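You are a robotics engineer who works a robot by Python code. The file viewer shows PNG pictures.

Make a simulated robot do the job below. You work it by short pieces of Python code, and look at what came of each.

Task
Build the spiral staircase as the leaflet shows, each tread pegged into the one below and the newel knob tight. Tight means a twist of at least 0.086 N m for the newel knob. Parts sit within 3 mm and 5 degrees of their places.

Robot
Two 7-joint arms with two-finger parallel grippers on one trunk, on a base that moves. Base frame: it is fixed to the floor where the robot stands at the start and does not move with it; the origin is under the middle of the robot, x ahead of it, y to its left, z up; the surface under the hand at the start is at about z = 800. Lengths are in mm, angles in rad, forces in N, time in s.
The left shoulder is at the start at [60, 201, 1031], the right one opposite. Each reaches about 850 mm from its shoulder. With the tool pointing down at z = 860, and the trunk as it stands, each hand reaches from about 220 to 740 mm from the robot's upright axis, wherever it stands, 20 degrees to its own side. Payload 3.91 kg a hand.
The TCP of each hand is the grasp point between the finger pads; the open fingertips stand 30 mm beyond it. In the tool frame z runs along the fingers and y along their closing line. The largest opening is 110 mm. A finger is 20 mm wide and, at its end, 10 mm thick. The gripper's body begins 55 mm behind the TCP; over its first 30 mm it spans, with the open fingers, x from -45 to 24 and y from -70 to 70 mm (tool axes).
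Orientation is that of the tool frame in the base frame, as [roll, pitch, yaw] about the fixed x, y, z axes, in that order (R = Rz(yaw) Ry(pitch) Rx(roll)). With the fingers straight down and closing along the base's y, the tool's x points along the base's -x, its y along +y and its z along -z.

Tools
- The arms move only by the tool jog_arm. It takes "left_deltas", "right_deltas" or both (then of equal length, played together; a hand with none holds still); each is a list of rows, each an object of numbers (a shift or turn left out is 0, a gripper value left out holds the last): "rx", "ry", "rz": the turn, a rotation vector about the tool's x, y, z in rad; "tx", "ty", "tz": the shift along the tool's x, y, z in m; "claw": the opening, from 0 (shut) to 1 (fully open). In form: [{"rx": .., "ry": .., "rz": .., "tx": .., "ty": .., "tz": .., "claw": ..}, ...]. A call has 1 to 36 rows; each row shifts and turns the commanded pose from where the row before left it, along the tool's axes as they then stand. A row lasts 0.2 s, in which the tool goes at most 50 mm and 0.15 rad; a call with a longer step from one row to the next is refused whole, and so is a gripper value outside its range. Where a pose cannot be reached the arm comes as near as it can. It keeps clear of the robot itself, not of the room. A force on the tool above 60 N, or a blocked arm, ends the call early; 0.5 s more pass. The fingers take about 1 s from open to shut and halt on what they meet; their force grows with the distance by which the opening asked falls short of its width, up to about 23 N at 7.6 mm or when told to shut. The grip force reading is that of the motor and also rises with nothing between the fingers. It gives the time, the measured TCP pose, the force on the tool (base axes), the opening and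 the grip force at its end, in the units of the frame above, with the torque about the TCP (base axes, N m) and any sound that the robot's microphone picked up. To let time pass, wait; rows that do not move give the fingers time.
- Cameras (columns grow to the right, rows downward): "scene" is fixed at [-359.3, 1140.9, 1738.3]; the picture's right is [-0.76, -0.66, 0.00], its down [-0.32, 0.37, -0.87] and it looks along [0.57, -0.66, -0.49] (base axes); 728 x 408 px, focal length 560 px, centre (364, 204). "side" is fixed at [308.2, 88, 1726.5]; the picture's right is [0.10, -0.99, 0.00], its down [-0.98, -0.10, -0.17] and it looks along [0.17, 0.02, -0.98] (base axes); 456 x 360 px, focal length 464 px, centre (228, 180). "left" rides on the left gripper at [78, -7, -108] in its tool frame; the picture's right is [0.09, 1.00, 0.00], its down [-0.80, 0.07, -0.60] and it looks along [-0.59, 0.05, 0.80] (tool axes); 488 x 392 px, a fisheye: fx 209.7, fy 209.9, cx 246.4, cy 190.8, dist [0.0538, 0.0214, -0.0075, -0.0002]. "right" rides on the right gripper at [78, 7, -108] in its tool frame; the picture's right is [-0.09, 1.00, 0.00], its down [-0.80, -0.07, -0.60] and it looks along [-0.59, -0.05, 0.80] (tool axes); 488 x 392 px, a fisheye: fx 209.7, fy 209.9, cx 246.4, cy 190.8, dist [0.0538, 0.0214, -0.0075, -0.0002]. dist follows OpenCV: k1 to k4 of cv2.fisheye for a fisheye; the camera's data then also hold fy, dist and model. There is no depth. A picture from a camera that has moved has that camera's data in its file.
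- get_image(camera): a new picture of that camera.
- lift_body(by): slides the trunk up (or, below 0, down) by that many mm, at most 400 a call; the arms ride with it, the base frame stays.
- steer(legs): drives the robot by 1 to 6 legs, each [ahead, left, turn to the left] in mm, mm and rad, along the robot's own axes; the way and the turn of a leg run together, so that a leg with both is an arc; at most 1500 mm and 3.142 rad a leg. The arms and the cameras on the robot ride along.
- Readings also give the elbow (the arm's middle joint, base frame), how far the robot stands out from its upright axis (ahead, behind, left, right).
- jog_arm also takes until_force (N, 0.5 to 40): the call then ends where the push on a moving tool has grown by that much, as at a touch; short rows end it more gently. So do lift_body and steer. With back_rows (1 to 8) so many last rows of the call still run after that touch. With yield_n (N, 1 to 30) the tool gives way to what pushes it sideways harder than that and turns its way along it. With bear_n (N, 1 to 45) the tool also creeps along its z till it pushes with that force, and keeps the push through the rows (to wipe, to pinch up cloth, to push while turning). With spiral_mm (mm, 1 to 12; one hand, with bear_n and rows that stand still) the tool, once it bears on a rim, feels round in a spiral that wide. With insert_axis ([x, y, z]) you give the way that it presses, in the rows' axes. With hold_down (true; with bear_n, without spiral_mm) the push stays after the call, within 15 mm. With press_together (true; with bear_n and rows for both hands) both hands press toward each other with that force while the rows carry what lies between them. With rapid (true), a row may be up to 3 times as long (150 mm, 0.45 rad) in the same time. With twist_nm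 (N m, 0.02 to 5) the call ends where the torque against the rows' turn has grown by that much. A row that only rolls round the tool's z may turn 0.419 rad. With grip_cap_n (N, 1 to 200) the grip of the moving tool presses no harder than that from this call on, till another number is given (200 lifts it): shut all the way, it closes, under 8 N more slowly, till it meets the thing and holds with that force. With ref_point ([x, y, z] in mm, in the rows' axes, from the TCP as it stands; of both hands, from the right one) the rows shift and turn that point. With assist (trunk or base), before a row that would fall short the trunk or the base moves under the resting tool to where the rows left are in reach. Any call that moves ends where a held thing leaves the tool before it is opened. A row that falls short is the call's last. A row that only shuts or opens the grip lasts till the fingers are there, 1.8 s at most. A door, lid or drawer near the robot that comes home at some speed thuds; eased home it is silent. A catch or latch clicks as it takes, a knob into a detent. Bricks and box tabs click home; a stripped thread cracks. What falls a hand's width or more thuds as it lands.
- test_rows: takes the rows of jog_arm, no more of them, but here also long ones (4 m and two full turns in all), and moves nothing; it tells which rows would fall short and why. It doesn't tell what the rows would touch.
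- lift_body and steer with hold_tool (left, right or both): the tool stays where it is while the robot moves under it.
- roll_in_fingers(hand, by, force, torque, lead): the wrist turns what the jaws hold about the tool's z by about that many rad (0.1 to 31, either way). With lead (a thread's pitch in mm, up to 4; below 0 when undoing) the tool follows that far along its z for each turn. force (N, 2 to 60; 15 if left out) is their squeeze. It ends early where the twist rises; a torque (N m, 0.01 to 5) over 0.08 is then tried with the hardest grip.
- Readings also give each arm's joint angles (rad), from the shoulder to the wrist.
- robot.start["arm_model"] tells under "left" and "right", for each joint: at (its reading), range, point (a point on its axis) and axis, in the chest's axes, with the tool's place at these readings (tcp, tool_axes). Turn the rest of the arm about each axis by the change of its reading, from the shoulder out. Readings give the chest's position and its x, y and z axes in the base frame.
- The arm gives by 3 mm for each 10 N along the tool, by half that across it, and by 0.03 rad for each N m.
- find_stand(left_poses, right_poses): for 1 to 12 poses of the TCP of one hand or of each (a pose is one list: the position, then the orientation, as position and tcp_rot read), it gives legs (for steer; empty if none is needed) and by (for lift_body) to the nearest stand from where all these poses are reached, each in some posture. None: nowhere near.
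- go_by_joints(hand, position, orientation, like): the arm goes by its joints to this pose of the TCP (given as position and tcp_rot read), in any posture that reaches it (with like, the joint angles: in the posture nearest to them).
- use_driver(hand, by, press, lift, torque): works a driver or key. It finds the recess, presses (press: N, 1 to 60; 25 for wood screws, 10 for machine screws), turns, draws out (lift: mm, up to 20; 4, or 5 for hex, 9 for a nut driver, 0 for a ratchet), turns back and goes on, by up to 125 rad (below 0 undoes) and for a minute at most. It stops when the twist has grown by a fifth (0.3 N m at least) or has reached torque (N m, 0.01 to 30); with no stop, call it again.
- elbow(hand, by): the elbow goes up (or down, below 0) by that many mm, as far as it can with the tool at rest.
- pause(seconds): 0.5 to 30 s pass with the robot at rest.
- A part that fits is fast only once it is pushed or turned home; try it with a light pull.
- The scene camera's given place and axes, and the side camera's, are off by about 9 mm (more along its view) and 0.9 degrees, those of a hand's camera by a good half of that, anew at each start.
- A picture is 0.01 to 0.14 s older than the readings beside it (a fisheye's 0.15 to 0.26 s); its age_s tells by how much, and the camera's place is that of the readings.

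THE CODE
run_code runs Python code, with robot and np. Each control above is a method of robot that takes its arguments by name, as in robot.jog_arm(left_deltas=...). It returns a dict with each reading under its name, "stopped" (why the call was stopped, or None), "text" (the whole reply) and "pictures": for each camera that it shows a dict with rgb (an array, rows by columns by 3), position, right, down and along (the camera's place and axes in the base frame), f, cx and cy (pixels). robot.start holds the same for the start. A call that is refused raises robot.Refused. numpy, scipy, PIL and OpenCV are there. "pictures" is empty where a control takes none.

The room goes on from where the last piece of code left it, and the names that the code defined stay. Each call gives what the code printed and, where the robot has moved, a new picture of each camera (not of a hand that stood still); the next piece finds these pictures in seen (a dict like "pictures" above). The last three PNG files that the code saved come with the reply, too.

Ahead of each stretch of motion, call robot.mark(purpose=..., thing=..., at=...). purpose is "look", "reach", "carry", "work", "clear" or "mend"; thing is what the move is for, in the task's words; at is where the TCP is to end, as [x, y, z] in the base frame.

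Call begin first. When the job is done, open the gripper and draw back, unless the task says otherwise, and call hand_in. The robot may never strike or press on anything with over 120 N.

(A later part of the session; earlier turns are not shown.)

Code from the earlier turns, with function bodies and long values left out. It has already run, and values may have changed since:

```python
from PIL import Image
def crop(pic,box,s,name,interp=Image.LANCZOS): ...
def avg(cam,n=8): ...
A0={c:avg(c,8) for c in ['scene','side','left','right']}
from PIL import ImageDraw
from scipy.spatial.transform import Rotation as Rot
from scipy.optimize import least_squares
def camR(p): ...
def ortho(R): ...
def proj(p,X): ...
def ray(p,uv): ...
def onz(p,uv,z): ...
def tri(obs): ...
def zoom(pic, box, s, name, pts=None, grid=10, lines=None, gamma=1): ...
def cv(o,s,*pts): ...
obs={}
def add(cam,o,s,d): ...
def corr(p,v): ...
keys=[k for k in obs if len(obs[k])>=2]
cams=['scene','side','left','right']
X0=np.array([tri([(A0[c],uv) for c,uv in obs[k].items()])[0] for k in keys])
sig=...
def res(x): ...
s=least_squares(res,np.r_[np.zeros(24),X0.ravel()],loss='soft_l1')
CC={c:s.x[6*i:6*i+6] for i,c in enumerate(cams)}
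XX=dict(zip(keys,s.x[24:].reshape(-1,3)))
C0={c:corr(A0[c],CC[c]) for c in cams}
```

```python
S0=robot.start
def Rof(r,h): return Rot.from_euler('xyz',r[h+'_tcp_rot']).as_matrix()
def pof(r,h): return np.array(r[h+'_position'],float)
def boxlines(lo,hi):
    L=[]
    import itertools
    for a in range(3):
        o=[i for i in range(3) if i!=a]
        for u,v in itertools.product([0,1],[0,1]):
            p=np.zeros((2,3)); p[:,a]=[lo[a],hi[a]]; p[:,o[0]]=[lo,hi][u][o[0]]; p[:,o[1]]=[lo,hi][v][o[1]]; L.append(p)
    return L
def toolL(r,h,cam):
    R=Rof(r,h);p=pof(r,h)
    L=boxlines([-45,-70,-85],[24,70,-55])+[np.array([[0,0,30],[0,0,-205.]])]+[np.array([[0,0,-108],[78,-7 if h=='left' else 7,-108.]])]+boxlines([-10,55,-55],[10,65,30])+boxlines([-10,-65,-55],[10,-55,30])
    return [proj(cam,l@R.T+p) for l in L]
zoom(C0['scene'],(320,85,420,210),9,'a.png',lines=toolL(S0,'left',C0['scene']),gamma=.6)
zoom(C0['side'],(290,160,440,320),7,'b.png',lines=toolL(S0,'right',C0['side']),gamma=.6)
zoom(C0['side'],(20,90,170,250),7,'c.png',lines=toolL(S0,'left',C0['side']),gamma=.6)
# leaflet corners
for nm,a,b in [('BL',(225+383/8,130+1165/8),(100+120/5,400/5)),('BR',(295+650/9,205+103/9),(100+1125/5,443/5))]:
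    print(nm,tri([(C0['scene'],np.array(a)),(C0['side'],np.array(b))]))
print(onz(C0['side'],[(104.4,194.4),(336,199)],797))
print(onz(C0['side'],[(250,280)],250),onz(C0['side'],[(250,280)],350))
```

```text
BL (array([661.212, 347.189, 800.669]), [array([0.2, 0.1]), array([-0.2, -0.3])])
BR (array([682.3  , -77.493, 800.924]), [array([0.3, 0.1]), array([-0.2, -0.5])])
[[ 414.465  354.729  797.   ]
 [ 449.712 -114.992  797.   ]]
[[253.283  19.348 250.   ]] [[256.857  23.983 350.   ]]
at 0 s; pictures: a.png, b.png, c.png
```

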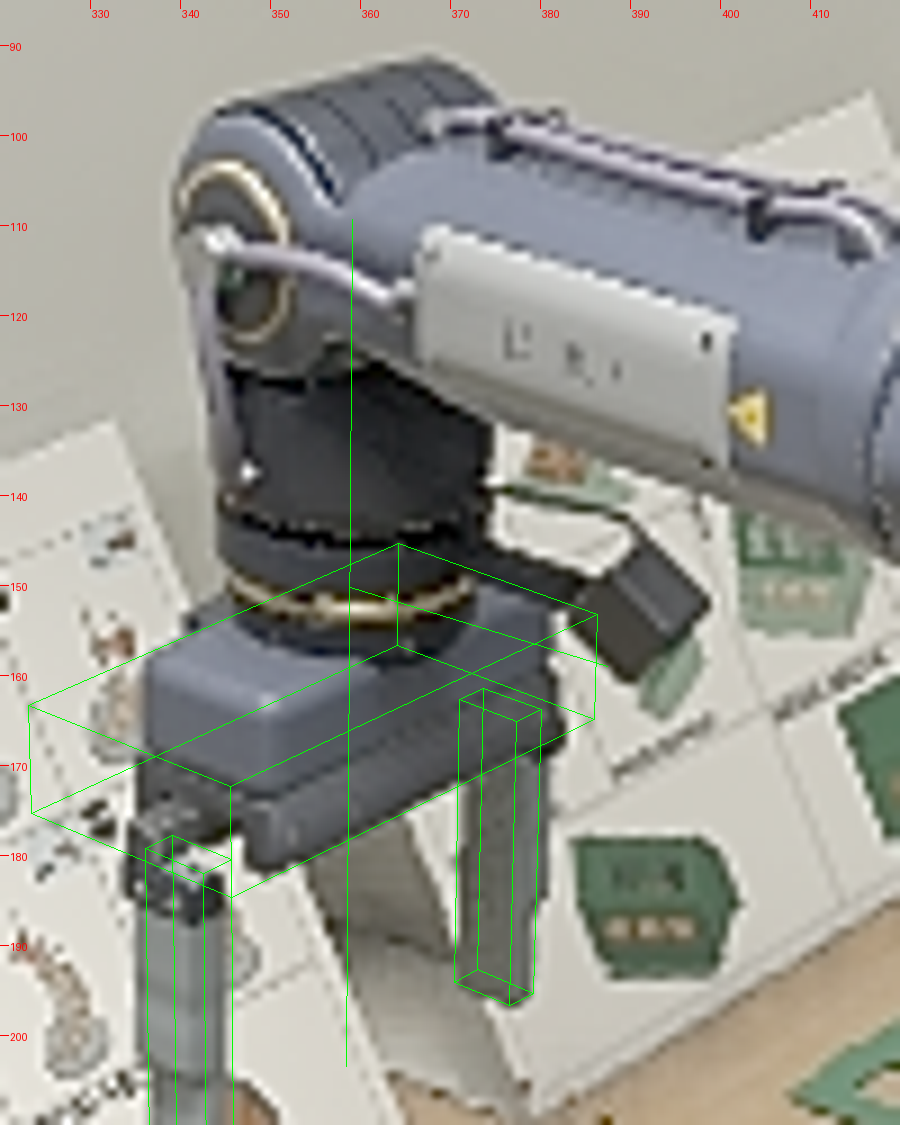

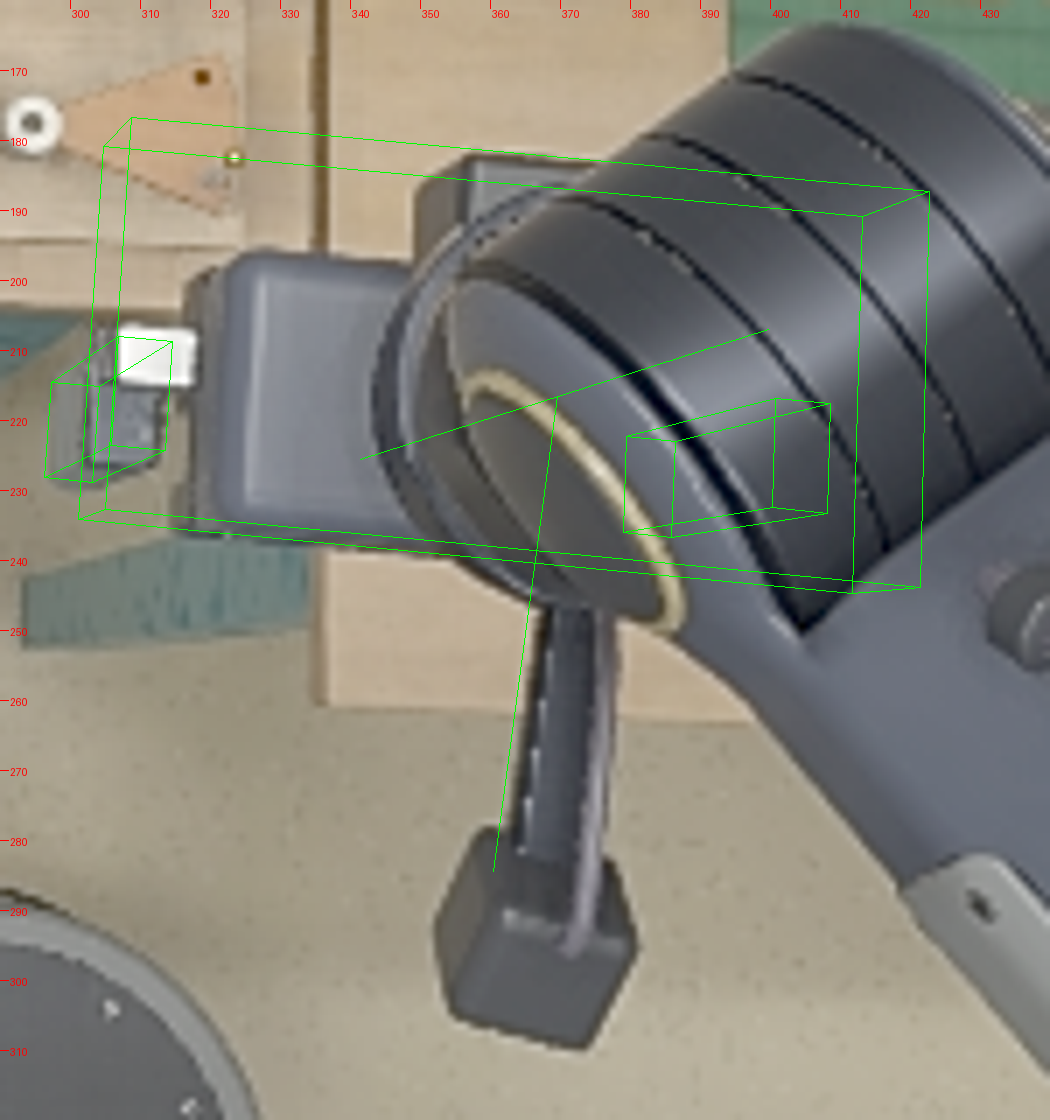

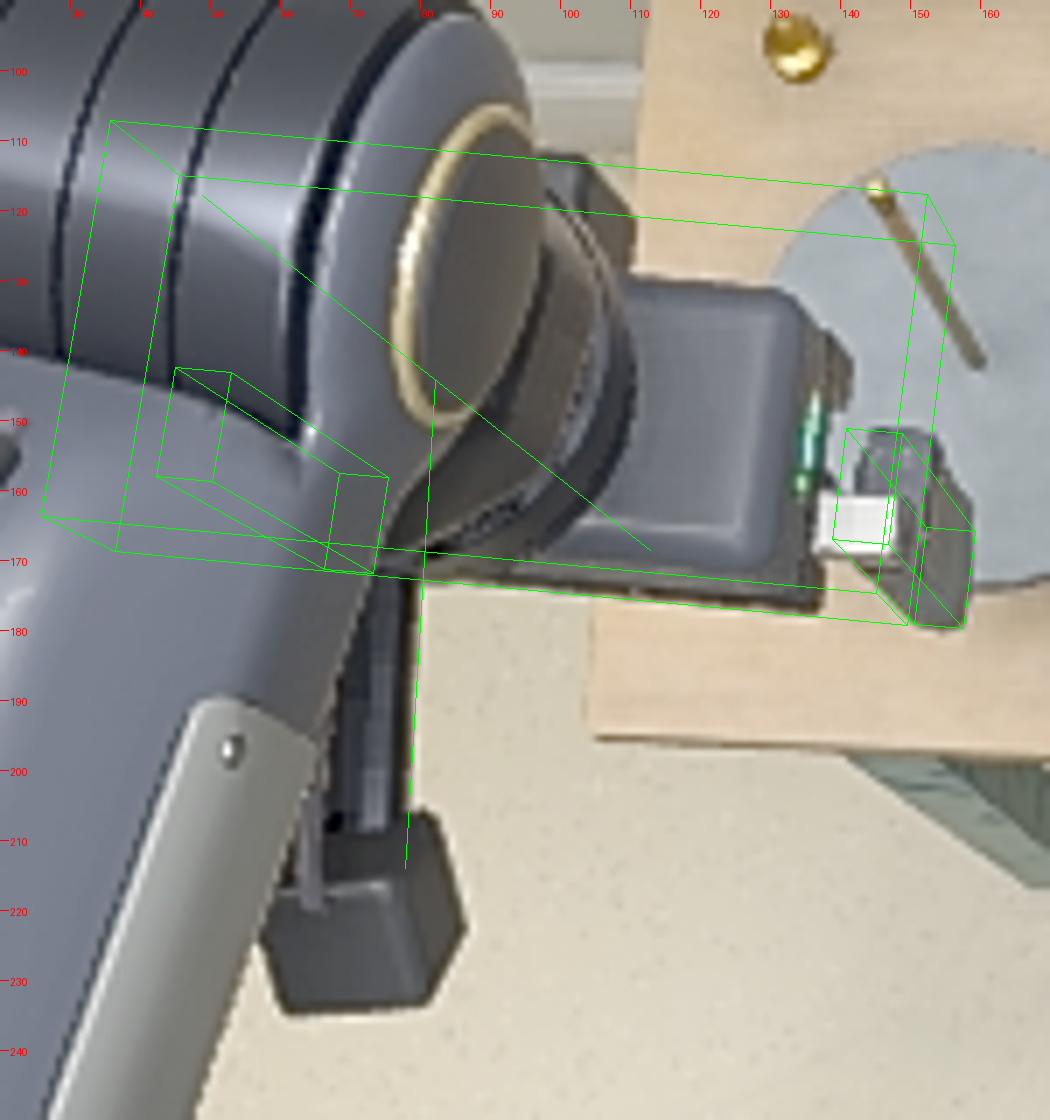

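```python
AM=S0['arm_model']
def fk(h,q,chest):
    m=AM[h]; R=np.eye(3); t=np.zeros(3); pts=[];axs=[]
    for i in range(7):
        a=np.array(m['axis'][i]); a=a/np.linalg.norm(a); p=np.array(m['point'][i])
        pts.append(R@p+t+chest); axs.append(R@a)
        Ri=Rot.from_rotvec(a*(q[i]-m['at'][i])).as_matrix()
        t=R@(p-Ri@p)+t; R=R@Ri
    return R@np.array(m['tcp'])+t+chest, R@ortho(np.array(m['tool_axes'])), np.array(pts),np.array(axs)
print(fk('left',AM['left']['at'],np.array(S0['chest position']))[:2])
def ik(h,p,R,q0,chest,it=60,center=0.02):
    q=np.array(q0,float); rg=np.array(AM[h]['range']); mid=rg.mean(1); hw=(rg[:,1]-rg[:,0])/2
    for k in range(it):
        P_,R_,pts,axs=fk(h,q,chest)
        e=np.r_[(p-P_)/300,Rot.from_matrix(R@R_.T).as_rotvec()]
        J=np.r_[np.cross(axs,P_-pts).T/300,axs.T]
        Ji=J.T@np.linalg.inv(J@J.T+1e-4*np.eye(6))
        u=(q-mid)/hw
        dq=Ji@e+(np.eye(7)-Ji@J)@(-center*u**3*5)
        dq*=min(1,0.3/np.abs(dq).max())
        q=np.clip(q+dq,rg[:,0],rg[:,1])
    P_,R_,pts,axs=fk(h,q,chest)
    return q,np.linalg.norm(p-P_),np.linalg.norm(Rot.from_matrix(R@R_.T).as_rotvec()),pts
def Rtool(psi,al):
    # psi: azimuth (deg) of the tool's +x (camera side) ; al: fingers lean that way by al deg
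    a=np.radians(al);s=np.radians(psi); e=np.array([np.cos(s),np.sin(s),0]); up=np.array([0,0,1.])
    z=np.sin(a)*e-np.cos(a)*up; x=np.cos(a)*e+np.sin(a)*up
    return np.c_[x,np.cross(z,x),z]
POST=np.array([531.3,253.2])
def gp(xy,z,R): return np.array([xy[0],xy[1],z])-24*R[:,2]
poses=[('p1',XX['h00'],815,283,40),('1hi',POST,995,190,40),('1lo',POST,822,190,40),('p2',XX['h01'],815,273,28),('2hi',POST,995,216,28),('2lo',POST,839,216,28),('p3',XX['h02'],815,273,28),('3hi',POST,995,252,28),('p4',XX['h20'],815,273,28),('4hi',POST,995,288,28),('p5',XX['h21'],815,273,28),('5hi',POST,995,324,28),('5lo',POST,890,324,28),('p6',XX['h10'],815,273,0),('6hi',POST,995,360,0),('p9',XX['h22'],815,93,0),('9hi',POST,995,288,0)]
for ch in [(0,0,1031),(0,0,1120),(100,0,1031),(100,0,1120),(140,0,1120),(120,80,1120)]:
    print(ch); q=np.array(AM['left']['at'])
    for nm,xy,z,psi,al in poses:
        R=Rtool(psi,al); q,e,a,pts=ik('left',gp(xy,z,R),R,q if nm!='p9' else AM['left']['at'],np.array(ch,float))
        print('  ',nm,q.round(2),round(e,1),round(a,3),pts[3].round(0))
```

```text
252.]
   1hi [ 0.02  1.22 -0.2   0.18 -0.1   2.01  0.09] 83.1 0.406 [ 376.  246. 1140.]
   1lo [ 0.07  1.31 -0.23  0.58 -0.07  1.91  0.09] 0.0 0.0 [ 384.  254. 1106.]
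   p2 [-0.3   0.83 -0.29  1.76  0.61  0.63  1.21] 0.0 0.0 [ 297.  210. 1271.]
   2hi [ 0.    0.85 -0.22  0.83  0.05  1.85  0.52] 0.0 0.0 [ 311.  278. 1242.]
   2lo [ 0.1   1.02 -0.19  1.    0.03  1.51  0.46] 0.0 0.0 [ 344.  289. 1189.]
   p3 [-0.44  0.92 -0.26  1.68  0.63  0.59  1.37] 0.0 0.0 [ 302.  163. 1263.]
   3hi [ 0.03  0.67 -0.27  1.1   0.24  1.56  1.  ] 0.0 0.0 [ 269.  297. 1278.]
   p4 [-0.06  1.01 -0.27  1.21  0.44  0.97  1.29] 0.0 0.0 [ 344.  245. 1207.]
   4hi [-0.1   0.49 -0.44  1.41  0.38  1.19  1.45] 0.0 0.0 [ 218.  288. 1317.]
   p5 [-0.21  1.07 -0.3   1.19  0.5   0.93  1.38] 0.0 0.0 [ 349.  197. 1205.]
   5hi [-0.56  0.45 -0.92  1.67  0.54  0.85  1.9 ] 0.0 0.0 [ 182.  233. 1344.]
   5lo [-0.35  0.62 -0.78  1.79  0.85  0.64  1.57] 0.0 0.0 [ 242.  232. 1314.]
   p6 [-0.61  1.06 -0.77  1.47  0.4   0.87  1.49] 0.0 0.0 [ 300.   98. 1245.]
   6hi [-0.72  0.97 -1.42  1.32  0.65  1.41  2.6 ] 0.0 0.0 [ 268.   95. 1275.]
   p9 [-0.31  1.27  0.13  0.87 -0.48  1.18 -0.93] 0.0 0.0 [ 365.  142. 1161.]
   9hi [ 0.66  1.11  1.61  1.32 -1.41  1.94 -3.  ] 0.1 0.759 [ 298.  426. 1111.]
(0, 0, 1120)
   p1 [0.36 0.98 0.11 1.78 0.69 0.44 0.83] 0.0 0.0 [ 320.  359. 1265.]
   1hi [ 0.03  1.19 -0.21  0.57 -0.09  2.01  0.11] 9.1 0.044 [ 372.  255. 1236.]
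   1lo [ 0.14  1.5  -0.21  0.45 -0.09  1.84  0.08] 0.0 0.0 [ 393.  253. 1127.]
   p2 [-0.12  1.03 -0.15  1.71  0.63  0.45  1.09] 0.0 0.0 [ 347.  227. 1295.]
   2hi [ 0.06  0.92 -0.2   0.96  0.04  1.64  0.49] 0.0 0.0 [ 327.  285. 1307.]
   2lo [ 0.16  1.18 -0.17  0.96  0.01  1.37  0.44] 0.0 0.0 [ 366.  293. 1225.]
   p3 [-0.28  1.12 -0.14  1.63  0.65  0.42  1.24] 0.0 0.0 [ 350.  172. 1289.]
   3hi [ 0.09  0.77 -0.24  1.21  0.24  1.36  0.93] 0.0 0.0 [ 292.  305. 1342.]
   p4 [ 0.02  1.19 -0.22  1.15  0.45  0.85  1.21] 0.0 0.0 [ 372.  251. 1238.]
   4hi [ 0.    0.61 -0.38  1.52  0.45  0.99  1.31] 0.0 0.0 [ 252.  297. 1380.]
   p5 [-0.13  1.25 -0.25  1.13  0.52  0.81  1.3 ] 0.0 0.0 [ 376.  199. 1236.]
   5hi [-0.34  0.56 -0.74  1.78  0.74  0.65  1.66] 0.0 0.0 [ 229.  242. 1410.]
   5lo [-0.06  0.75 -0.48  1.8   1.01  0.43  1.32] 0.0 0.0 [ 287.  274. 1358.]
   p6 [-0.51  1.23 -0.69  1.44  0.47  0.71  1.45] 0.0 0.0 [ 336.   94. 1281.]
   6hi [-0.66  1.08 -1.34  1.45  0.76  1.22  2.52] 0.0 0.0 [ 294.   83. 1333.]
   p9 [-0.27  1.43  0.13  0.83 -0.53  1.06 -0.92] 0.0 0.0 [ 381.  135. 1197.]
   9hi [ 0.74  1.17  1.46  1.45 -1.44  1.74 -3.  ] 0.1 0.732 [ 289.  442. 1173.]
(100, 0, 1031)
   p1 [0.37 0.6  0.11 2.21 0.82 0.41 0.72] 0.0 0.0 [ 336.  362. 1270.]
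   1hi [-0.05  0.72 -0.17  1.18 -0.13  1.92  0.17] 0.0 0.0 [ 381.  278. 1274.]
   1lo [ 0.03  0.99 -0.24  1.27 -0.1   1.54  0.11] 0.0 0.0 [ 441.  271. 1203.]
   p2 [-0.3   0.68 -0.22  2.13  0.74  0.4   1.05] 0.0 0.0 [ 361.  232. 1300.]
   2hi [-0.12  0.54 -0.36  1.38  0.05  1.63  0.47] 0.0 0.0 [ 330.  281. 1312.]
   2lo [ 0.02  0.77 -0.31  1.51  0.07  1.25  0.38] 0.0 0.0 [ 394.  289. 1257.]
   p3 [-0.48  0.78 -0.19  2.05  0.81  0.35  1.21] 0.0 0.0 [ 370.  179. 1295.]
   3hi [-0.14  0.4  -0.47  1.55  0.24  1.41  0.9 ] 0.0 0.0 [ 289.  291. 1330.]
   p4 [-0.15  0.81 -0.36  1.67  0.58  0.77  1.08] 0.0 0.0 [ 400.  246. 1263.]
   4hi [-0.28  0.23 -0.62  1.78  0.32  1.09  1.39] 0.0 0.0 [ 232.  294. 1348.]
   p5 [-0.32  0.88 -0.35  1.66  0.65  0.71  1.19] 0.0 0.0 [ 406.  199. 1262.]
   5hi [-0.69  0.06 -0.9   2.    0.12  0.71  2.17] 0.0 0.0 [ 175.  304. 1353.]
   5lo [-0.38  0.35 -0.78  2.13  0.77  0.48  1.47] 0.0 0.0 [ 267.  270. 1344.]
   p6 [-0.78  0.91 -0.8   1.88  0.43  0.66  1.45] 0.0 0.0 [ 348.   97. 1291.]
   6hi [-1.01  0.91 -1.66  1.72  0.64  1.32  2.44] 0.0 0.0 [ 301.   59. 1303.]
   p9 [-0.35  1.04  0.15  1.4  -0.56  0.94 -0.7 ] 0.0 0.0 [ 433.  167. 1226.]
   9hi [ 0.87  1.14  1.85  1.72 -1.31  2.01 -3.  ] 7.2 0.507 [ 357.  469. 1084.]
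(100, 0, 1120)
   p1 [0.63 0.93 0.3  2.12 0.78 0.18 0.55] 0.0 0.0 [ 376.  420. 1257.]
   1hi [-0.    0.84 -0.19  1.26 -0.13  1.71  0.15] 0.0 0.0 [ 409.  278. 1334.]
   1lo [ 0.1   1.18 -0.22  1.2  -0.11  1.41  0.1 ] 0.0 0.0 [ 469.  274. 1232.]
   p2 [0.03 0.95 0.05 2.07 0.76 0.14 0.86] 0.0 0.0 [ 432.  275. 1304.]
   2hi [-0.03  0.65 -0.32  1.48  0.05  1.4   0.42] 0.0 0.0 [ 363.  287. 1376.]
   2lo [ 0.12  0.96 -0.26  1.48  0.06  1.08  0.35] 0.0 0.0 [ 433.  298. 1292.]
   p3 [-0.18  1.04  0.07  1.99  0.82  0.09  1.01] 0.0 0.0 [ 445.  212. 1299.]
   3hi [ 0.    0.53 -0.39  1.65  0.27  1.19  0.8 ] 0.0 0.0 [ 329.  301. 1395.]
   p4 [-0.    1.01 -0.24  1.62  0.61  0.61  0.97] 0.0 0.0 [ 444.  263. 1291.]
   4hi [-0.07  0.38 -0.5   1.89  0.45  0.87  1.18] 0.0 0.0 [ 285.  300. 1418.]
   p5 [-0.16  1.07 -0.23  1.61  0.69  0.55  1.07] 0.0 0.0 [ 451.  211. 1290.]
   5hi [-0.44  0.31 -0.82  2.12  0.66  0.5   1.59] 0.0 0.0 [ 251.  270. 1438.]
   5lo [ 0.21  0.54 -0.22  2.15  1.2   0.22  0.92] 0.0 0.0 [ 328.  334. 1381.]
   p6 [-0.63  1.11 -0.69  1.85  0.63  0.47  1.29] 0.0 0.0 [ 403.   83. 1322.]
   6hi [-0.89  1.01 -1.49  1.85  0.79  1.1   2.34] 0.0 0.0 [ 338.   54. 1366.]
   p9 [-0.31  1.22  0.12  1.37 -0.63  0.79 -0.66] 0.0 0.0 [ 461.  150. 1263.]
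   9hi [ 0.96  1.18  1.64  1.85 -1.4   1.8  -3.  ] 0.1 0.521 [ 337.  486. 1154.]
(140, 0, 1120)
   p1 [0.79 0.94 0.39 2.24 0.8  0.06 0.43] 0.0 0.0 [ 391.  451. 1241.]
   1hi [-0.02  0.74 -0.21  1.45 -0.14  1.62  0.15] 0.0 0.0 [ 425.  283. 1357.]
   1lo [ 0.09  1.1  -0.23  1.39 -0.12  1.29  0.1 ] 0.0 0.0 [ 499.  279. 1255.]
   p2 [ 0.16  0.95  0.19  2.2   0.78 -0.03  0.79] 0.0 0.0 [ 470.  309. 1291.]
   2hi [-0.08  0.56 -0.37  1.65  0.05  1.33  0.4 ] 0.0 0.0 [ 377.  286. 1394.]
   2lo [ 0.1   0.9  -0.31  1.65  0.08  0.98  0.3 ] 0.0 0.0 [ 461.  297. 1311.]
   p3 [-0.05  1.05  0.24  2.12  0.87 -0.1   0.91] 0.0 0.0 [ 492.  244. 1284.]
   3hi [-0.05  0.44 -0.47  1.8   0.27  1.14  0.75] 0.0 0.0 [ 343.  299. 1410.]
   p4 [ 0.01  0.95 -0.23  1.78  0.69  0.52  0.86] 0.0 0.0 [ 474.  270. 1304.]
   4hi [-0.1   0.29 -0.55  2.02  0.43  0.83  1.14] 0.0 0.0 [ 295.  303. 1428.]
   p5 [-0.15  1.02 -0.2   1.77  0.76  0.45  0.96] 0.0 0.0 [ 483.  221. 1303.]
   5hi [-0.46  0.18 -0.85  2.24  0.54  0.45  1.64] 0.0 0.0 [ 253.  289. 1442.]
   5lo [ 0.34  0.47 -0.12  2.28  1.45  0.17  0.59] 0.0 0.0 [ 344.  353. 1385.]
   p6 [-0.69  1.09 -0.7   2.    0.77  0.39  1.16] 0.0 0.0 [ 430.   76. 1333.]
   6hi [-0.98  0.99 -1.57  1.99  0.8   1.07  2.27] 0.0 0.0 [ 356.   45. 1375.]
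   p9 [-0.34  1.17  0.11  1.53 -0.67  0.7  -0.55] 0.0 0.0 [ 491.  149. 1281.]
   9hi [ 1.04  1.2   1.72  2.   -1.37  1.84 -3.  ] 0.0 0.442 [ 357.  498. 1143.]
(120, 80, 1120)
   p1 [ 0.62  1.1   0.52  2.21  0.66 -0.16  0.75] 0.0 0.0 [ 424.  499. 1203.]
   1hi [-0.09  0.82 -0.08  1.39 -0.09  1.63  0.34] 0.0 0.0 [ 424.  339. 1345.]
   1lo [-0.    1.17 -0.13  1.33 -0.1   1.32  0.26] 0.0 0.0 [ 490.  326. 1244.]
   p2 [-0.12  1.05  0.16  2.06  0.8  -0.02  1.02] 0.0 0.0 [ 469.  306. 1292.]
   2hi [-0.2   0.63 -0.3   1.63  0.1   1.3   0.57] 0.0 0.0 [ 374.  338. 1391.]
   2lo [-0.03  0.96 -0.24  1.62  0.12  0.96  0.46] 0.0 0.0 [ 455.  339. 1307.]
   p3 [-0.38  1.13  0.11  1.92  0.92  0.02  1.12] 0.0 0.0 [ 462.  224. 1295.]
   3hi [-0.22  0.5  -0.44  1.82  0.34  1.06  0.91] 0.0 0.0 [ 337.  348. 1411.]
   p4 [-0.17  1.04 -0.22  1.7   0.74  0.49  1.  ] 0.0 0.0 [ 466.  293. 1298.]
   4hi [-0.36  0.37 -0.59  2.05  0.53  0.72  1.29] 0.0 0.0 [ 292.  349. 1432.]
   p5 [-0.35  1.13 -0.24  1.63  0.82  0.47  1.12] 0.0 0.0 [ 465.  232. 1293.]
   5hi [-0.82  0.36 -0.97  2.26  0.8   0.38  1.68] 0.0 0.0 [ 259.  308. 1448.]
   5lo [-0.41  0.68 -0.66  2.29  1.91  0.4   0.53] 0.0 0.0 [ 375.  291. 1396.]
   p6 [-0.86  1.21 -0.71  1.84  0.76  0.52  1.4 ] 0.0 0.0 [ 384.   95. 1314.]
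   6hi [-1.12  1.09 -1.51  1.93  0.86  1.13  2.48] 0.0 0.0 [ 310.   81. 1359.]
   p9 [-0.45  1.32  0.14  1.25 -0.6   0.85 -0.55] 0.0 0.0 [ 473.  175. 1249.]
   9hi [ 0.77  1.14  1.54  1.94 -1.32  1.72 -3.  ] 0.0 0.273 [ 398.  531. 1180.]
at 0 s; pictures: none, as the robot has not moved
```

```python
def short(r,h='left'):
    print('t',r['clock'],'stop',r['stopped'],'|',h,r[h+'_position'],r[h+'_tcp_rot'],'F',r[h+'_wrist_force'],'T',r[h+'_torque'],'w',r[h+'_grip_width'],'g',r[h+'_grasp_force'],'q',r[h+'_joint angles'],'chest',r['chest position'])
robot.mark(purpose='reach',thing='first tread',at=[528,265,1169])
r=robot.steer(legs=[[110,0,0]])
print(r['text'])
r=robot.lift_body(by=50)
print(r['text'])
cur=r
```

```text
clock: 5.3
left_position: [520.2, 264.8, 1120.6]
left_tcp_rot: [-3.14, -0.002, -3.139]
left_wrist_force: [0.6, 0.4, 0.2]
left_torque: [-0.01, -0.01, 0.0]
left_grip_width: 109.9
left_grasp_force: 0.0
left_joint angles: [-0.113, 0.147, 0.005, 1.539, -0.349, 1.503, 0.15]
left_elbow: [209.4, 313.0, 1348.4]
right_position: [473.5, -69.6, 1085.4]
right_tcp_rot: [3.141, -0.001, -3.14]
right_wrist_force: [-0.9, 0.4, 0.1]
right_torque: [0.0, 0.02, 0.01]
right_grip_width: 109.8
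right_grasp_force: 0.0
right_joint angles: [-0.564, 0.271, 0.049, 1.719, -0.304, 1.368, 0.705]
right_elbow: [240.5, -268.3, 1352.7]
trunk travel left (down, up): [-475.0, 115.0]
robot x, y, heading: [102.8, 2.0, 0.005]
stands out: [464.0, 287.0, 377.0, 338.0]
chest position: [104.5, 0.2, 1031.5]
chest axes: [[1.0, 0.0015, -0.0014], [-0.0015, 1.0, -0.0004], [0.0014, 0.0004, 1.0]]
stops so far: 1
stopped in leg 1: the robot was blocked (the scanner: something stands in the base's way); the commanded pose is now the measured one
clock: 6.5
left_position: [519.4, 265.1, 1169.6]
left_tcp_rot: [-3.14, -0.003, -3.139]
left_wrist_force: [0.1, 0.4, -0.1]
left_torque: [-0.01, -0.01, 0.02]
left_grip_width: 109.9
left_grasp_force: 0.0
left_joint angles: [-0.113, 0.148, 0.003, 1.538, -0.349, 1.503, 0.148]
left_elbow: [210.1, 310.0, 1397.7]
right_position: [473.7, -69.2, 1133.4]
right_tcp_rot: [-3.141, -0.001, -3.14]
right_wrist_force: [0.7, -0.3, 0.3]
right_torque: [-0.01, -0.01, -0.02]
right_grip_width: 109.8
right_grasp_force: 0.0
right_joint angles: [-0.567, 0.272, 0.042, 1.719, -0.302, 1.367, 0.703]
right_elbow: [238.8, -268.7, 1403.6]
trunk travel left (down, up): [-525.0, 65.0]
robot x, y, heading: [102.8, 2.0, 0.005]
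stands out: [464.0, 287.0, 377.0, 338.0]
chest position: [105.1, 0.8, 1080.2]
chest axes: [[1.0, 0.0015, -0.0015], [-0.0015, 1.0, -0.0004], [0.0015, 0.0004, 1.0]]
stops so far: 1
at 7 s; pictures: scene, right, left, side
```

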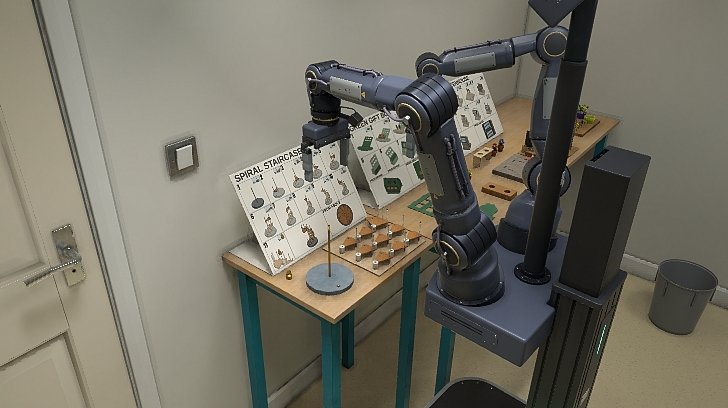

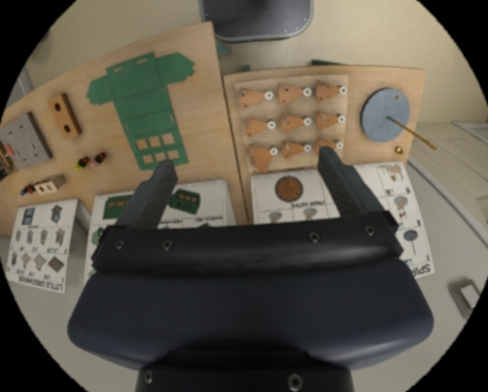

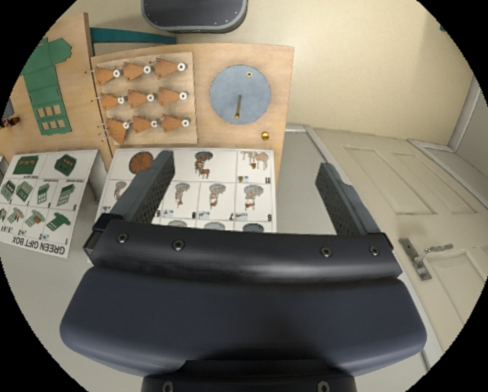

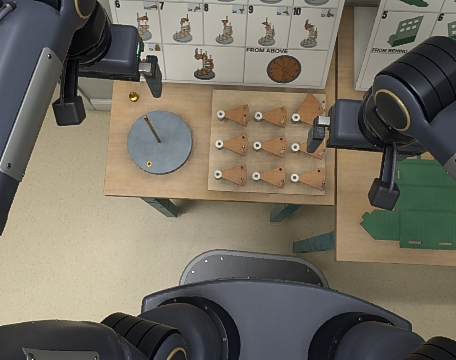

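```python
A1={c:avg(c,8) for c in ['scene','side','left','right']}
C1={c:corr(A1[c],CC[c]) for c in cams}
zoom(A1['scene'],(225,128,372,280),8,'a.png',grid=0)
zoom(A1['side'],(105,0,345,100),6,'b.png',grid=0)
im=Image.fromarray(A1['left']['rgb']).crop((90,40,300,235)).rotate(180).resize((1260,1170),Image.BICUBIC); im.save('c.png')
```

```text
at 7 s; pictures: a.png, b.png, c.png
```

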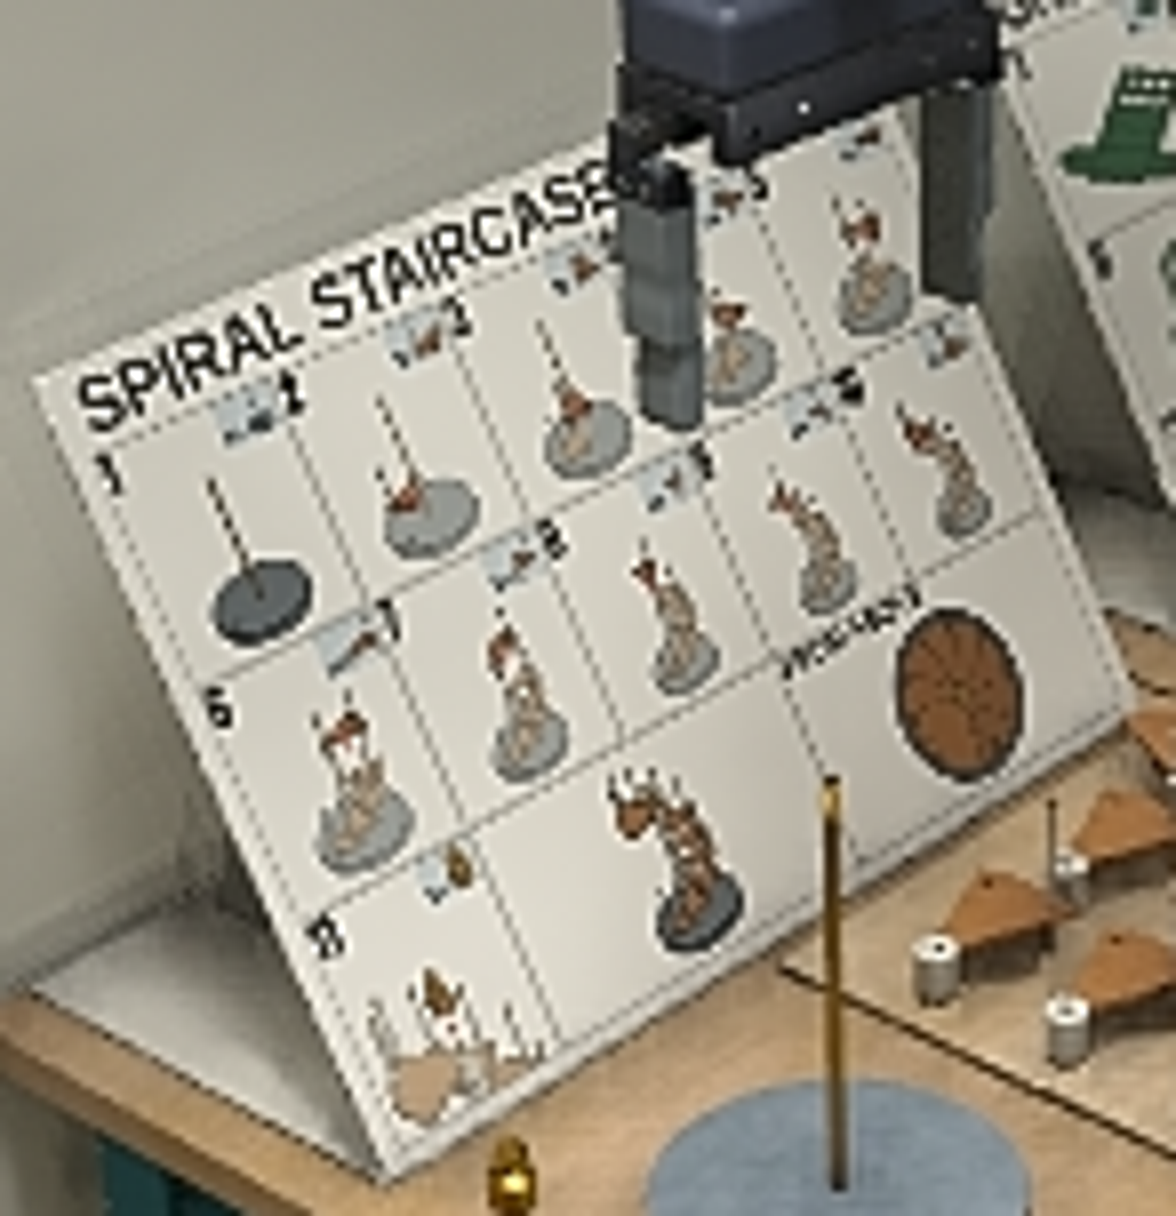

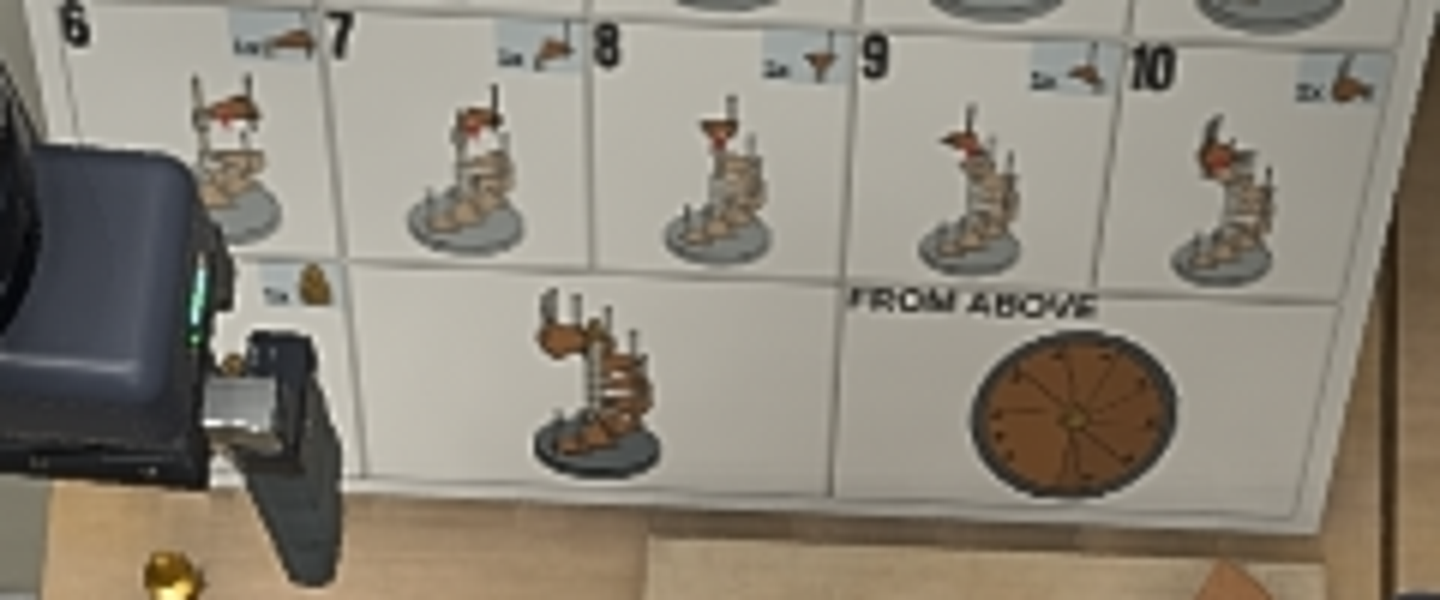

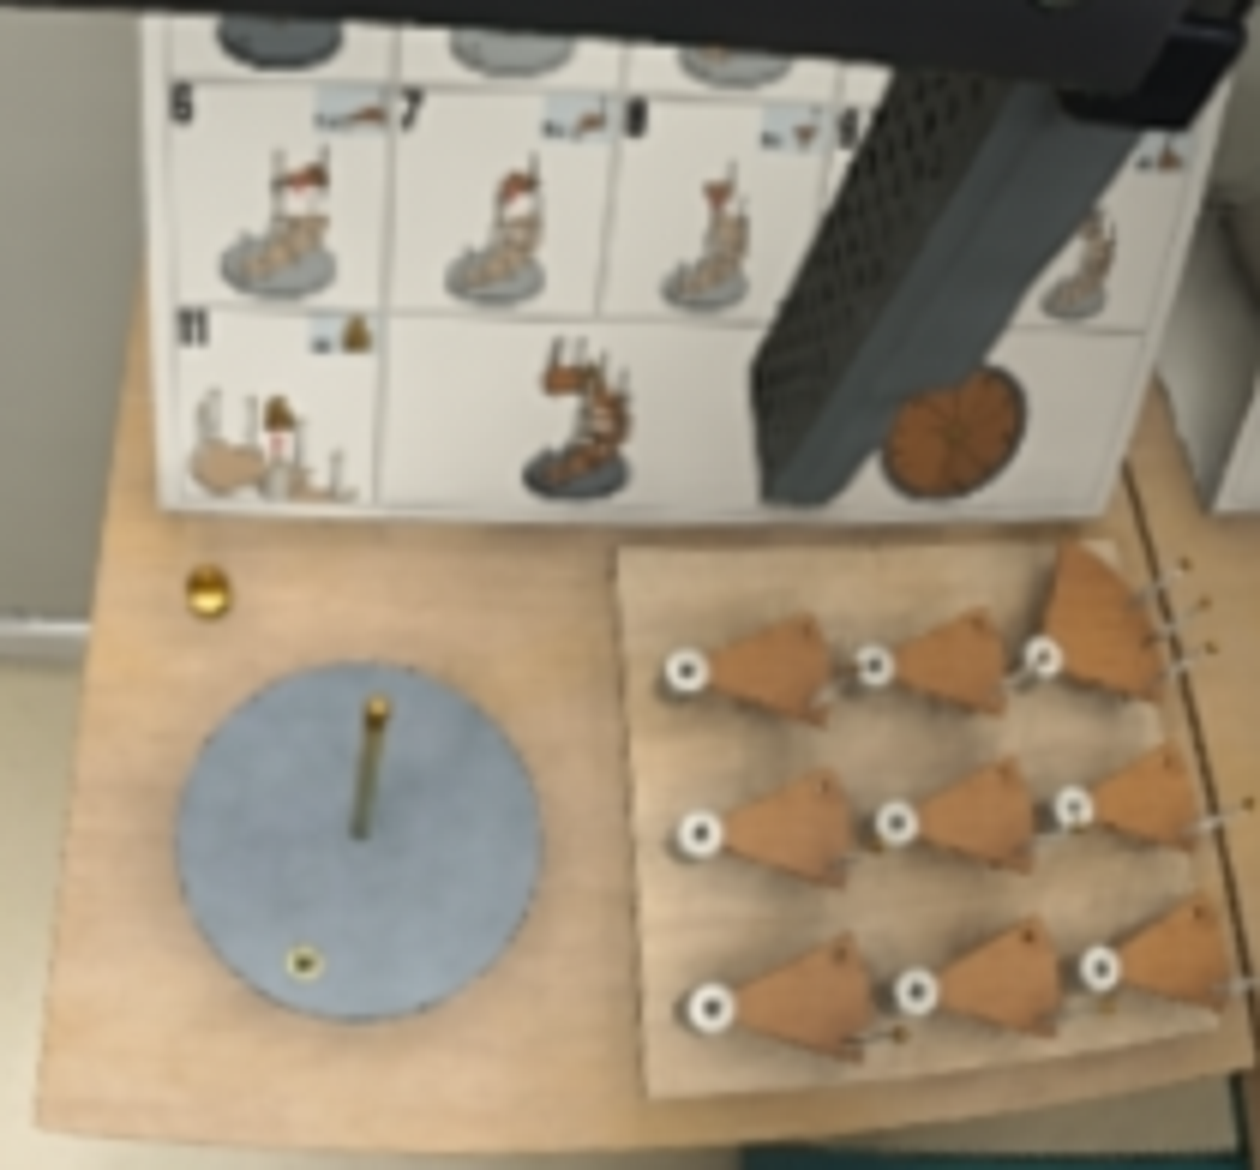

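```python
from scipy.interpolate import BSpline
cmd={h:(pof(cur,h),Rof(cur,h)) for h in ['left','right']}
GZ=24.
def pose5(w):  # w = grip point xyz, psi, tilt
    R=Rtool(w[3],w[4]); return np.array(w[:3],float)-GZ*R[:,2],R
def to5(p,R,near=None):
    y=R[:,1]; e=np.array([y[1],-y[0],0]); 
    if e@(R[:,0]+R[:,2])<0: e=-e
    e/=np.linalg.norm(e); psi=np.degrees(np.arctan2(e[1],e[0]))
    if near is not None: psi=near+(psi-near+180)%360-180
    else: psi%=360
    al=np.degrees(np.arctan2(R[:,2]@e,-R[2,2])); return np.r_[p+GZ*R[:,2],psi,al]
def spline(W,vmax=36,wmax=0.125,nmin=3,ease=(True,True)):
    W=np.array(W,float); k=min(3,len(W)-1); n=len(W)
    t=np.r_[[0]*k,np.linspace(0,1,n-k+1),[1]*k]; B=BSpline(t,W,k)
    u=np.linspace(0,1,400); Q=B(u); Ps=[pose5(q) for q in Q]
    ds=np.array([max(np.linalg.norm(Ps[i+1][0]-Ps[i][0])/vmax,np.linalg.norm(Rot.from_matrix(Ps[i][1].T@Ps[i+1][1]).as_rotvec())/wmax) for i in range(len(Ps)-1)])
    S=np.r_[0,np.cumsum(ds)]; L=S[-1]
    N=max(nmin,int(np.ceil(L+2*sum(ease)*0.75)))
    v=np.ones(N)
    for j,f in enumerate([.2,.5,.8]):
        if ease[0] and j<N: v[j]=min(v[j],f)
        if ease[1] and j<N: v[N-1-j]=min(v[N-1-j],f)
    s=np.cumsum(v)/v.sum()*L
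    return [pose5(B(np.interp(x,S,u))) for x in s]
def rows_from(h,poses,claw=None,start=None):
    p,R=start or cmd[h]; rows=[]
    for i,(p2,R2) in enumerate(poses):
        d=R.T@(p2-p)/1000; w=Rot.from_matrix(R.T@R2).as_rotvec()
        row=dict(tx=float(d[0]),ty=float(d[1]),tz=float(d[2]),rx=float(w[0]),ry=float(w[1]),rz=float(w[2]))
        c=claw[i] if isinstance(claw,(list,np.ndarray)) else claw
        if c is not None: row['claw']=float(c)
        rows.append(row); p,R=p2,R2
    return rows
def sdbox(X,lo,hi):
    lo=np.array(lo);hi=np.array(hi); q=np.maximum(lo-X,X-hi); return np.linalg.norm(np.maximum(q,0),axis=1)+np.minimum(q.max(1),0)
def gripdist(X,p,R,w):
    T=(X-p)@R; A=T.copy(); A[:,1]=np.abs(A[:,1]); D={}
    D['tip']=sdbox(A,[-10,w/2,5],[10,w/2+10,30]); D['fing']=sdbox(A,[-12,w/2,-55],[12,w/2+16,5])
    D['body']=sdbox(T,[-24,-max(53,w/2+16),-100],[24,max(53,w/2+16),-55]); D['motor']=sdbox(T,[-45,-24,-100],[-24,24,-55])
    D['wrist']=sdbox(np.c_[np.hypot(T[:,0],T[:,1]),T[:,2]],[-36,-180],[36,-100]); D['hous']=np.linalg.norm(T-[0,0,-205],axis=1)-62
    D['stalk']=sdbox(T,[30,-14,-136],[80,10,-112]); D['cam']=np.linalg.norm(T-[86,-7,-118],axis=1)-19
    return D
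def seg(a,b,n=20): return np.linspace(np.array(a,float),np.array(b,float),n)
def treadpts(hub,cdir,landing=False):
    hub=np.array(hub,float); L=[]
    def pol(r,a,z=0): return hub+[r*np.cos(np.radians(cdir+a)),r*np.sin(np.radians(cdir+a)),z]
    for a in np.linspace(-22,62 if landing else 22,9): L.append(seg(pol(8,a),pol(58,a),12))
    for a in ([-18,0,22] if landing else [-18]): L.append(seg(pol(50.5,a,-22),pol(50.5,a,48),20))
    for a in range(0,360,30): L.append(seg(pol(8,a),pol(8,a,-17),4))
    return np.vstack(L)
OB={}
OB['post']=seg([*POST,812],[*POST,977],60)
for i in range(3):
    for j in range(3): OB['t%d%d'%(i,j)]=treadpts(XX['h%d%d'%(i,j)],273,i==2 and j==2)
BL=np.array([661.2,347.2,800.7]);BR=np.array([682.3,-77.5,800.9])
e=(BR-BL)/np.linalg.norm(BR-BL)
d=ray(C1['scene'],[(225+33/8,128+378/8)])[0];o=C1['scene']['position'];TL=o+d*((BL-o)@e)/(d@e);print('TL',TL)
OB['leaflet']=np.vstack([seg(BL+(BR-BL)*u,TL+(BR-BL)*u,25) for u in np.linspace(0,1,30)])
KN,_=tri([(C1['side'],np.array((105+170/6,572/6))),(C1['scene'],np.array((225+513/8,128+1178/8))),(C0['left'],np.array((190+643/9,85+885/9)))]);print('knob',KN,_)
OB['knob']=KN+np.array([[8*np.cos(a),8*np.sin(a),z] for a in range(7) for z in (-8,0,10)])
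OB['disc']=np.array([[POST[0]+r*np.cos(a),POST[1]+r*np.sin(a),812.5] for r in range(5,66,5) for a in np.linspace(0,6.28,40)])
def check(poses,w=30,skip=(),lim=25,dense=3):
    out={}
    PP=[]
    for a,b in zip(poses[:-1],poses[1:]):
        rv=Rot.from_matrix(a[1].T@b[1]).as_rotvec()
        for u in np.arange(dense)/dense: PP.append((a[0]+(b[0]-a[0])*u,a[1]@Rot.from_rotvec(rv*u).as_matrix()))
    PP.append(poses[-1])
    for k,X in OB.items():
        if k in skip: continue
        for i,(p,R) in enumerate(PP):
            for n,dd in gripdist(X,p,R,w).items():
                m=dd.min()
                if m<lim and m<out.get(k,(1e9,))[0]: out[k]=(round(float(m),1),n,round(i/dense,1))
    return out
w0=to5(*cmd['left']);print(w0)
h00=XX['h00']
mid=[h00[0]-5,h00[1]+12,925,283,40]
pl=spline([w0,[500,200,1090,215,12],[470,150,990,270,36],mid]);print(len(pl),check(pl,70))
pl2=spline([mid,[h00[0],h00[1],860,283,40],[h00[0],h00[1],816,283,40]]);print(len(pl2),check(pl2,32))
print(robot.test_rows(left_deltas=rows_from('left',pl+pl2))['text'])
```

```text
TL [ 806.863  354.562 1066.412]
knob [625.041 320.552 805.501] [array([0.3, 0.9]), array([-0.2,  0.1]), array([-0. ,  0.7])]
[ 519.328  265.062 1145.6    180.149    0.172]
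19 {}
7 {'t00': (7.6, 'tip', 5.3)}
every row is in reach
at 7 s; pictures: scene, side
```

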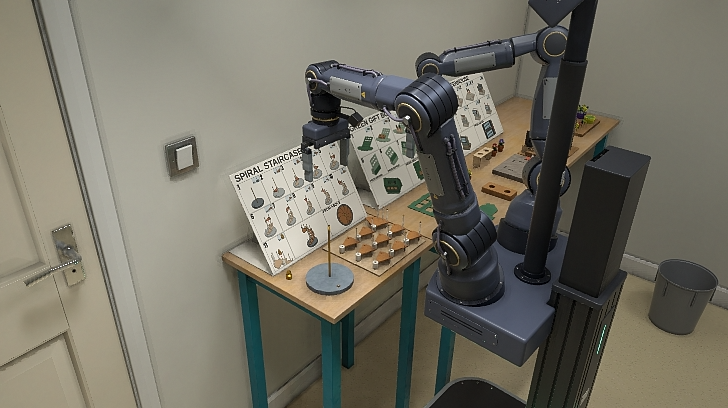

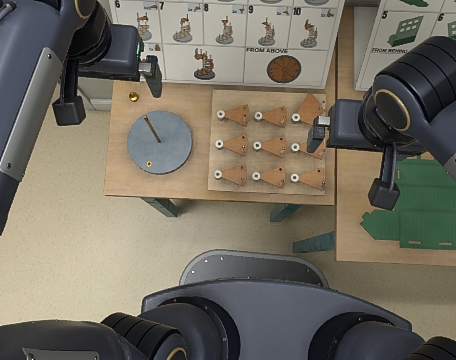

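```python
def run(poses,h='left',claw=None,other=None,**kw):
    global cur
    rows=rows_from(h,poses,claw); a={h+'_deltas':rows}
    if other is not None:
        o='right' if h=='left' else 'left'; a[o+'_deltas']=rows_from(o,other[0],other[1])
    r=robot.jog_arm(**a,**kw); cur=r
    cmd[h]=poses[-1]
    if other is not None: cmd[o]=other[0][-1]
    extra=[l for l in r['text'].split('\n') if not any(l.startswith(k) for k in ['clock','left_','right_','trunk travel','robot x','stands out','chest'])]
    p,R=pof(r,h),Rof(r,h)
    print('t',r['clock'],h,'w5',to5(p,R).round(2),'err',(p-cmd[h][0]).round(2),np.degrees(Rot.from_matrix(R@cmd[h][1].T).as_rotvec()).round(2),'F',r[h+'_wrist_force'],'T',r[h+'_torque'],'w',r[h+'_grip_width'],'g',r[h+'_grasp_force'],'q',np.round(r[h+'_joint angles'],2),'chest',r['chest position'][2],extra)
    return r
def lin(a,b,N):
    s=np.linspace(0,1,N+1)[1:]; s=s*s*(3-2*s); rv=Rot.from_matrix(a[1].T@b[1]).as_rotvec()
    return [(a[0]+(b[0]-a[0])*u,a[1]@Rot.from_rotvec(rv*u).as_matrix()) for u in s]
hov=[h00[0],h00[1],860,283,40]
pl=spline([w0,[500,200,1090,215,12],[470,150,990,270,36],[h00[0],h00[1],910,283,40],hov]);print(len(pl),check(pl,70))
rp=lin(cmd['right'],(np.array([440,-230,1133.]),cmd['right'][1]),10); rp+= [rp[-1]]*(len(pl)-10)
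robot.mark(purpose='reach',thing='first tread',at=pl[-1][0].tolist())
r=run(pl,claw=list(np.interp(np.arange(len(pl)),[0,8],[.95,.3])),other=(rp,None))
```

```text
20 {}
t 11.6 left w5 [473.55 128.74 860.34 282.71  39.71] err [0.21 0.86 0.41] [ 0.27  0.13 -0.29] F [0.0, -0.6, 0.1] T [0.0, 0.01, 0.01] w 32.6 g 0.0 q [0.33 0.6  0.06 2.22 0.89 0.42 0.65] chest 1080.2 ["left joints allow a turn about the tool's z of: [5.585, -2.618]", "right joints allow a turn about the tool's z of: [2.618, -3.316]", 'stops so far: 1']
at 12 s; pictures: scene, right, left, side
```

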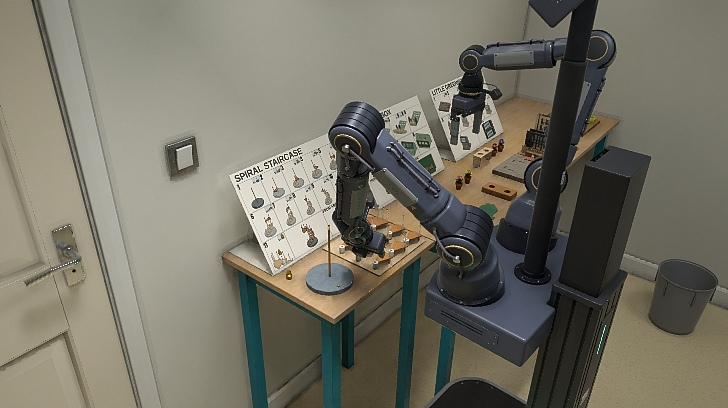

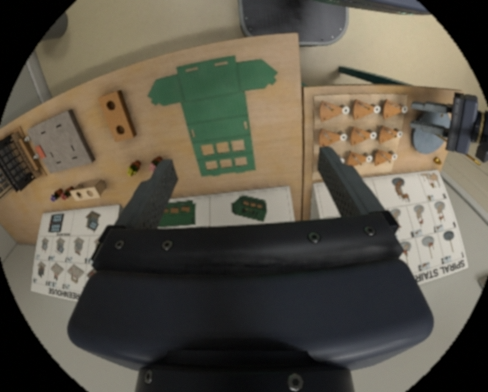

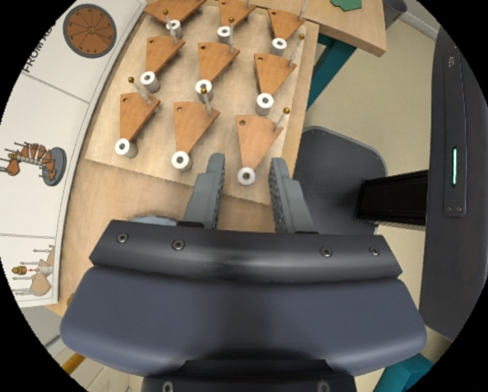

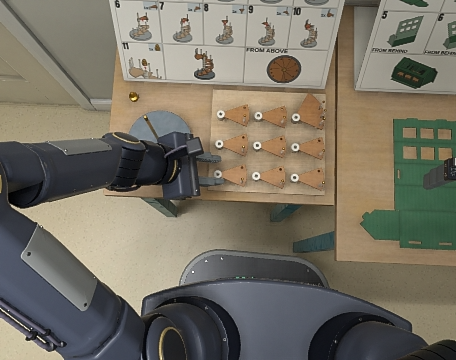

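```python
def snap(cs=('left',),n=10):
    D={c:avg(c,n if c in('left','right') else 3) for c in cs}; D['r']=cur; return D
A2=snap(cams)
L2=corr(A2['left'],CC['left'])
pts=proj(L2,np.array([XX[k] for k in keys]))
zoom(L2,(190,70,320,240),7,'a.png',pts=pts)
zoom(L2,(80,0,330,190),5,'b.png',pts=pts)
sd=corr(A2['side'],CC['side'])
zoom(sd,(130,105,260,215),9,'c.png',pts=proj(sd,np.array([[0,16.3,30],[0,-16.3,30],[10,16.3,30],[10,-16.3,30],[78,-7,-108]])@Rof(cur,'left').T+pof(cur,'left')))
print(A2['left']['position'],Rof(cur,'left').T@(A2['left']['position']-pof(cur,'left')),camR(A2['left'])@Rof(cur,'left'))
```

```text
[ 474.4  154.9 1012.6] [  77.788   -6.397 -109.332] [[ 0.089  0.996  0.001]
 [-0.802  0.072 -0.594]
 [-0.591  0.052  0.805]]
at 12 s; pictures: a.png, b.png, c.png
```

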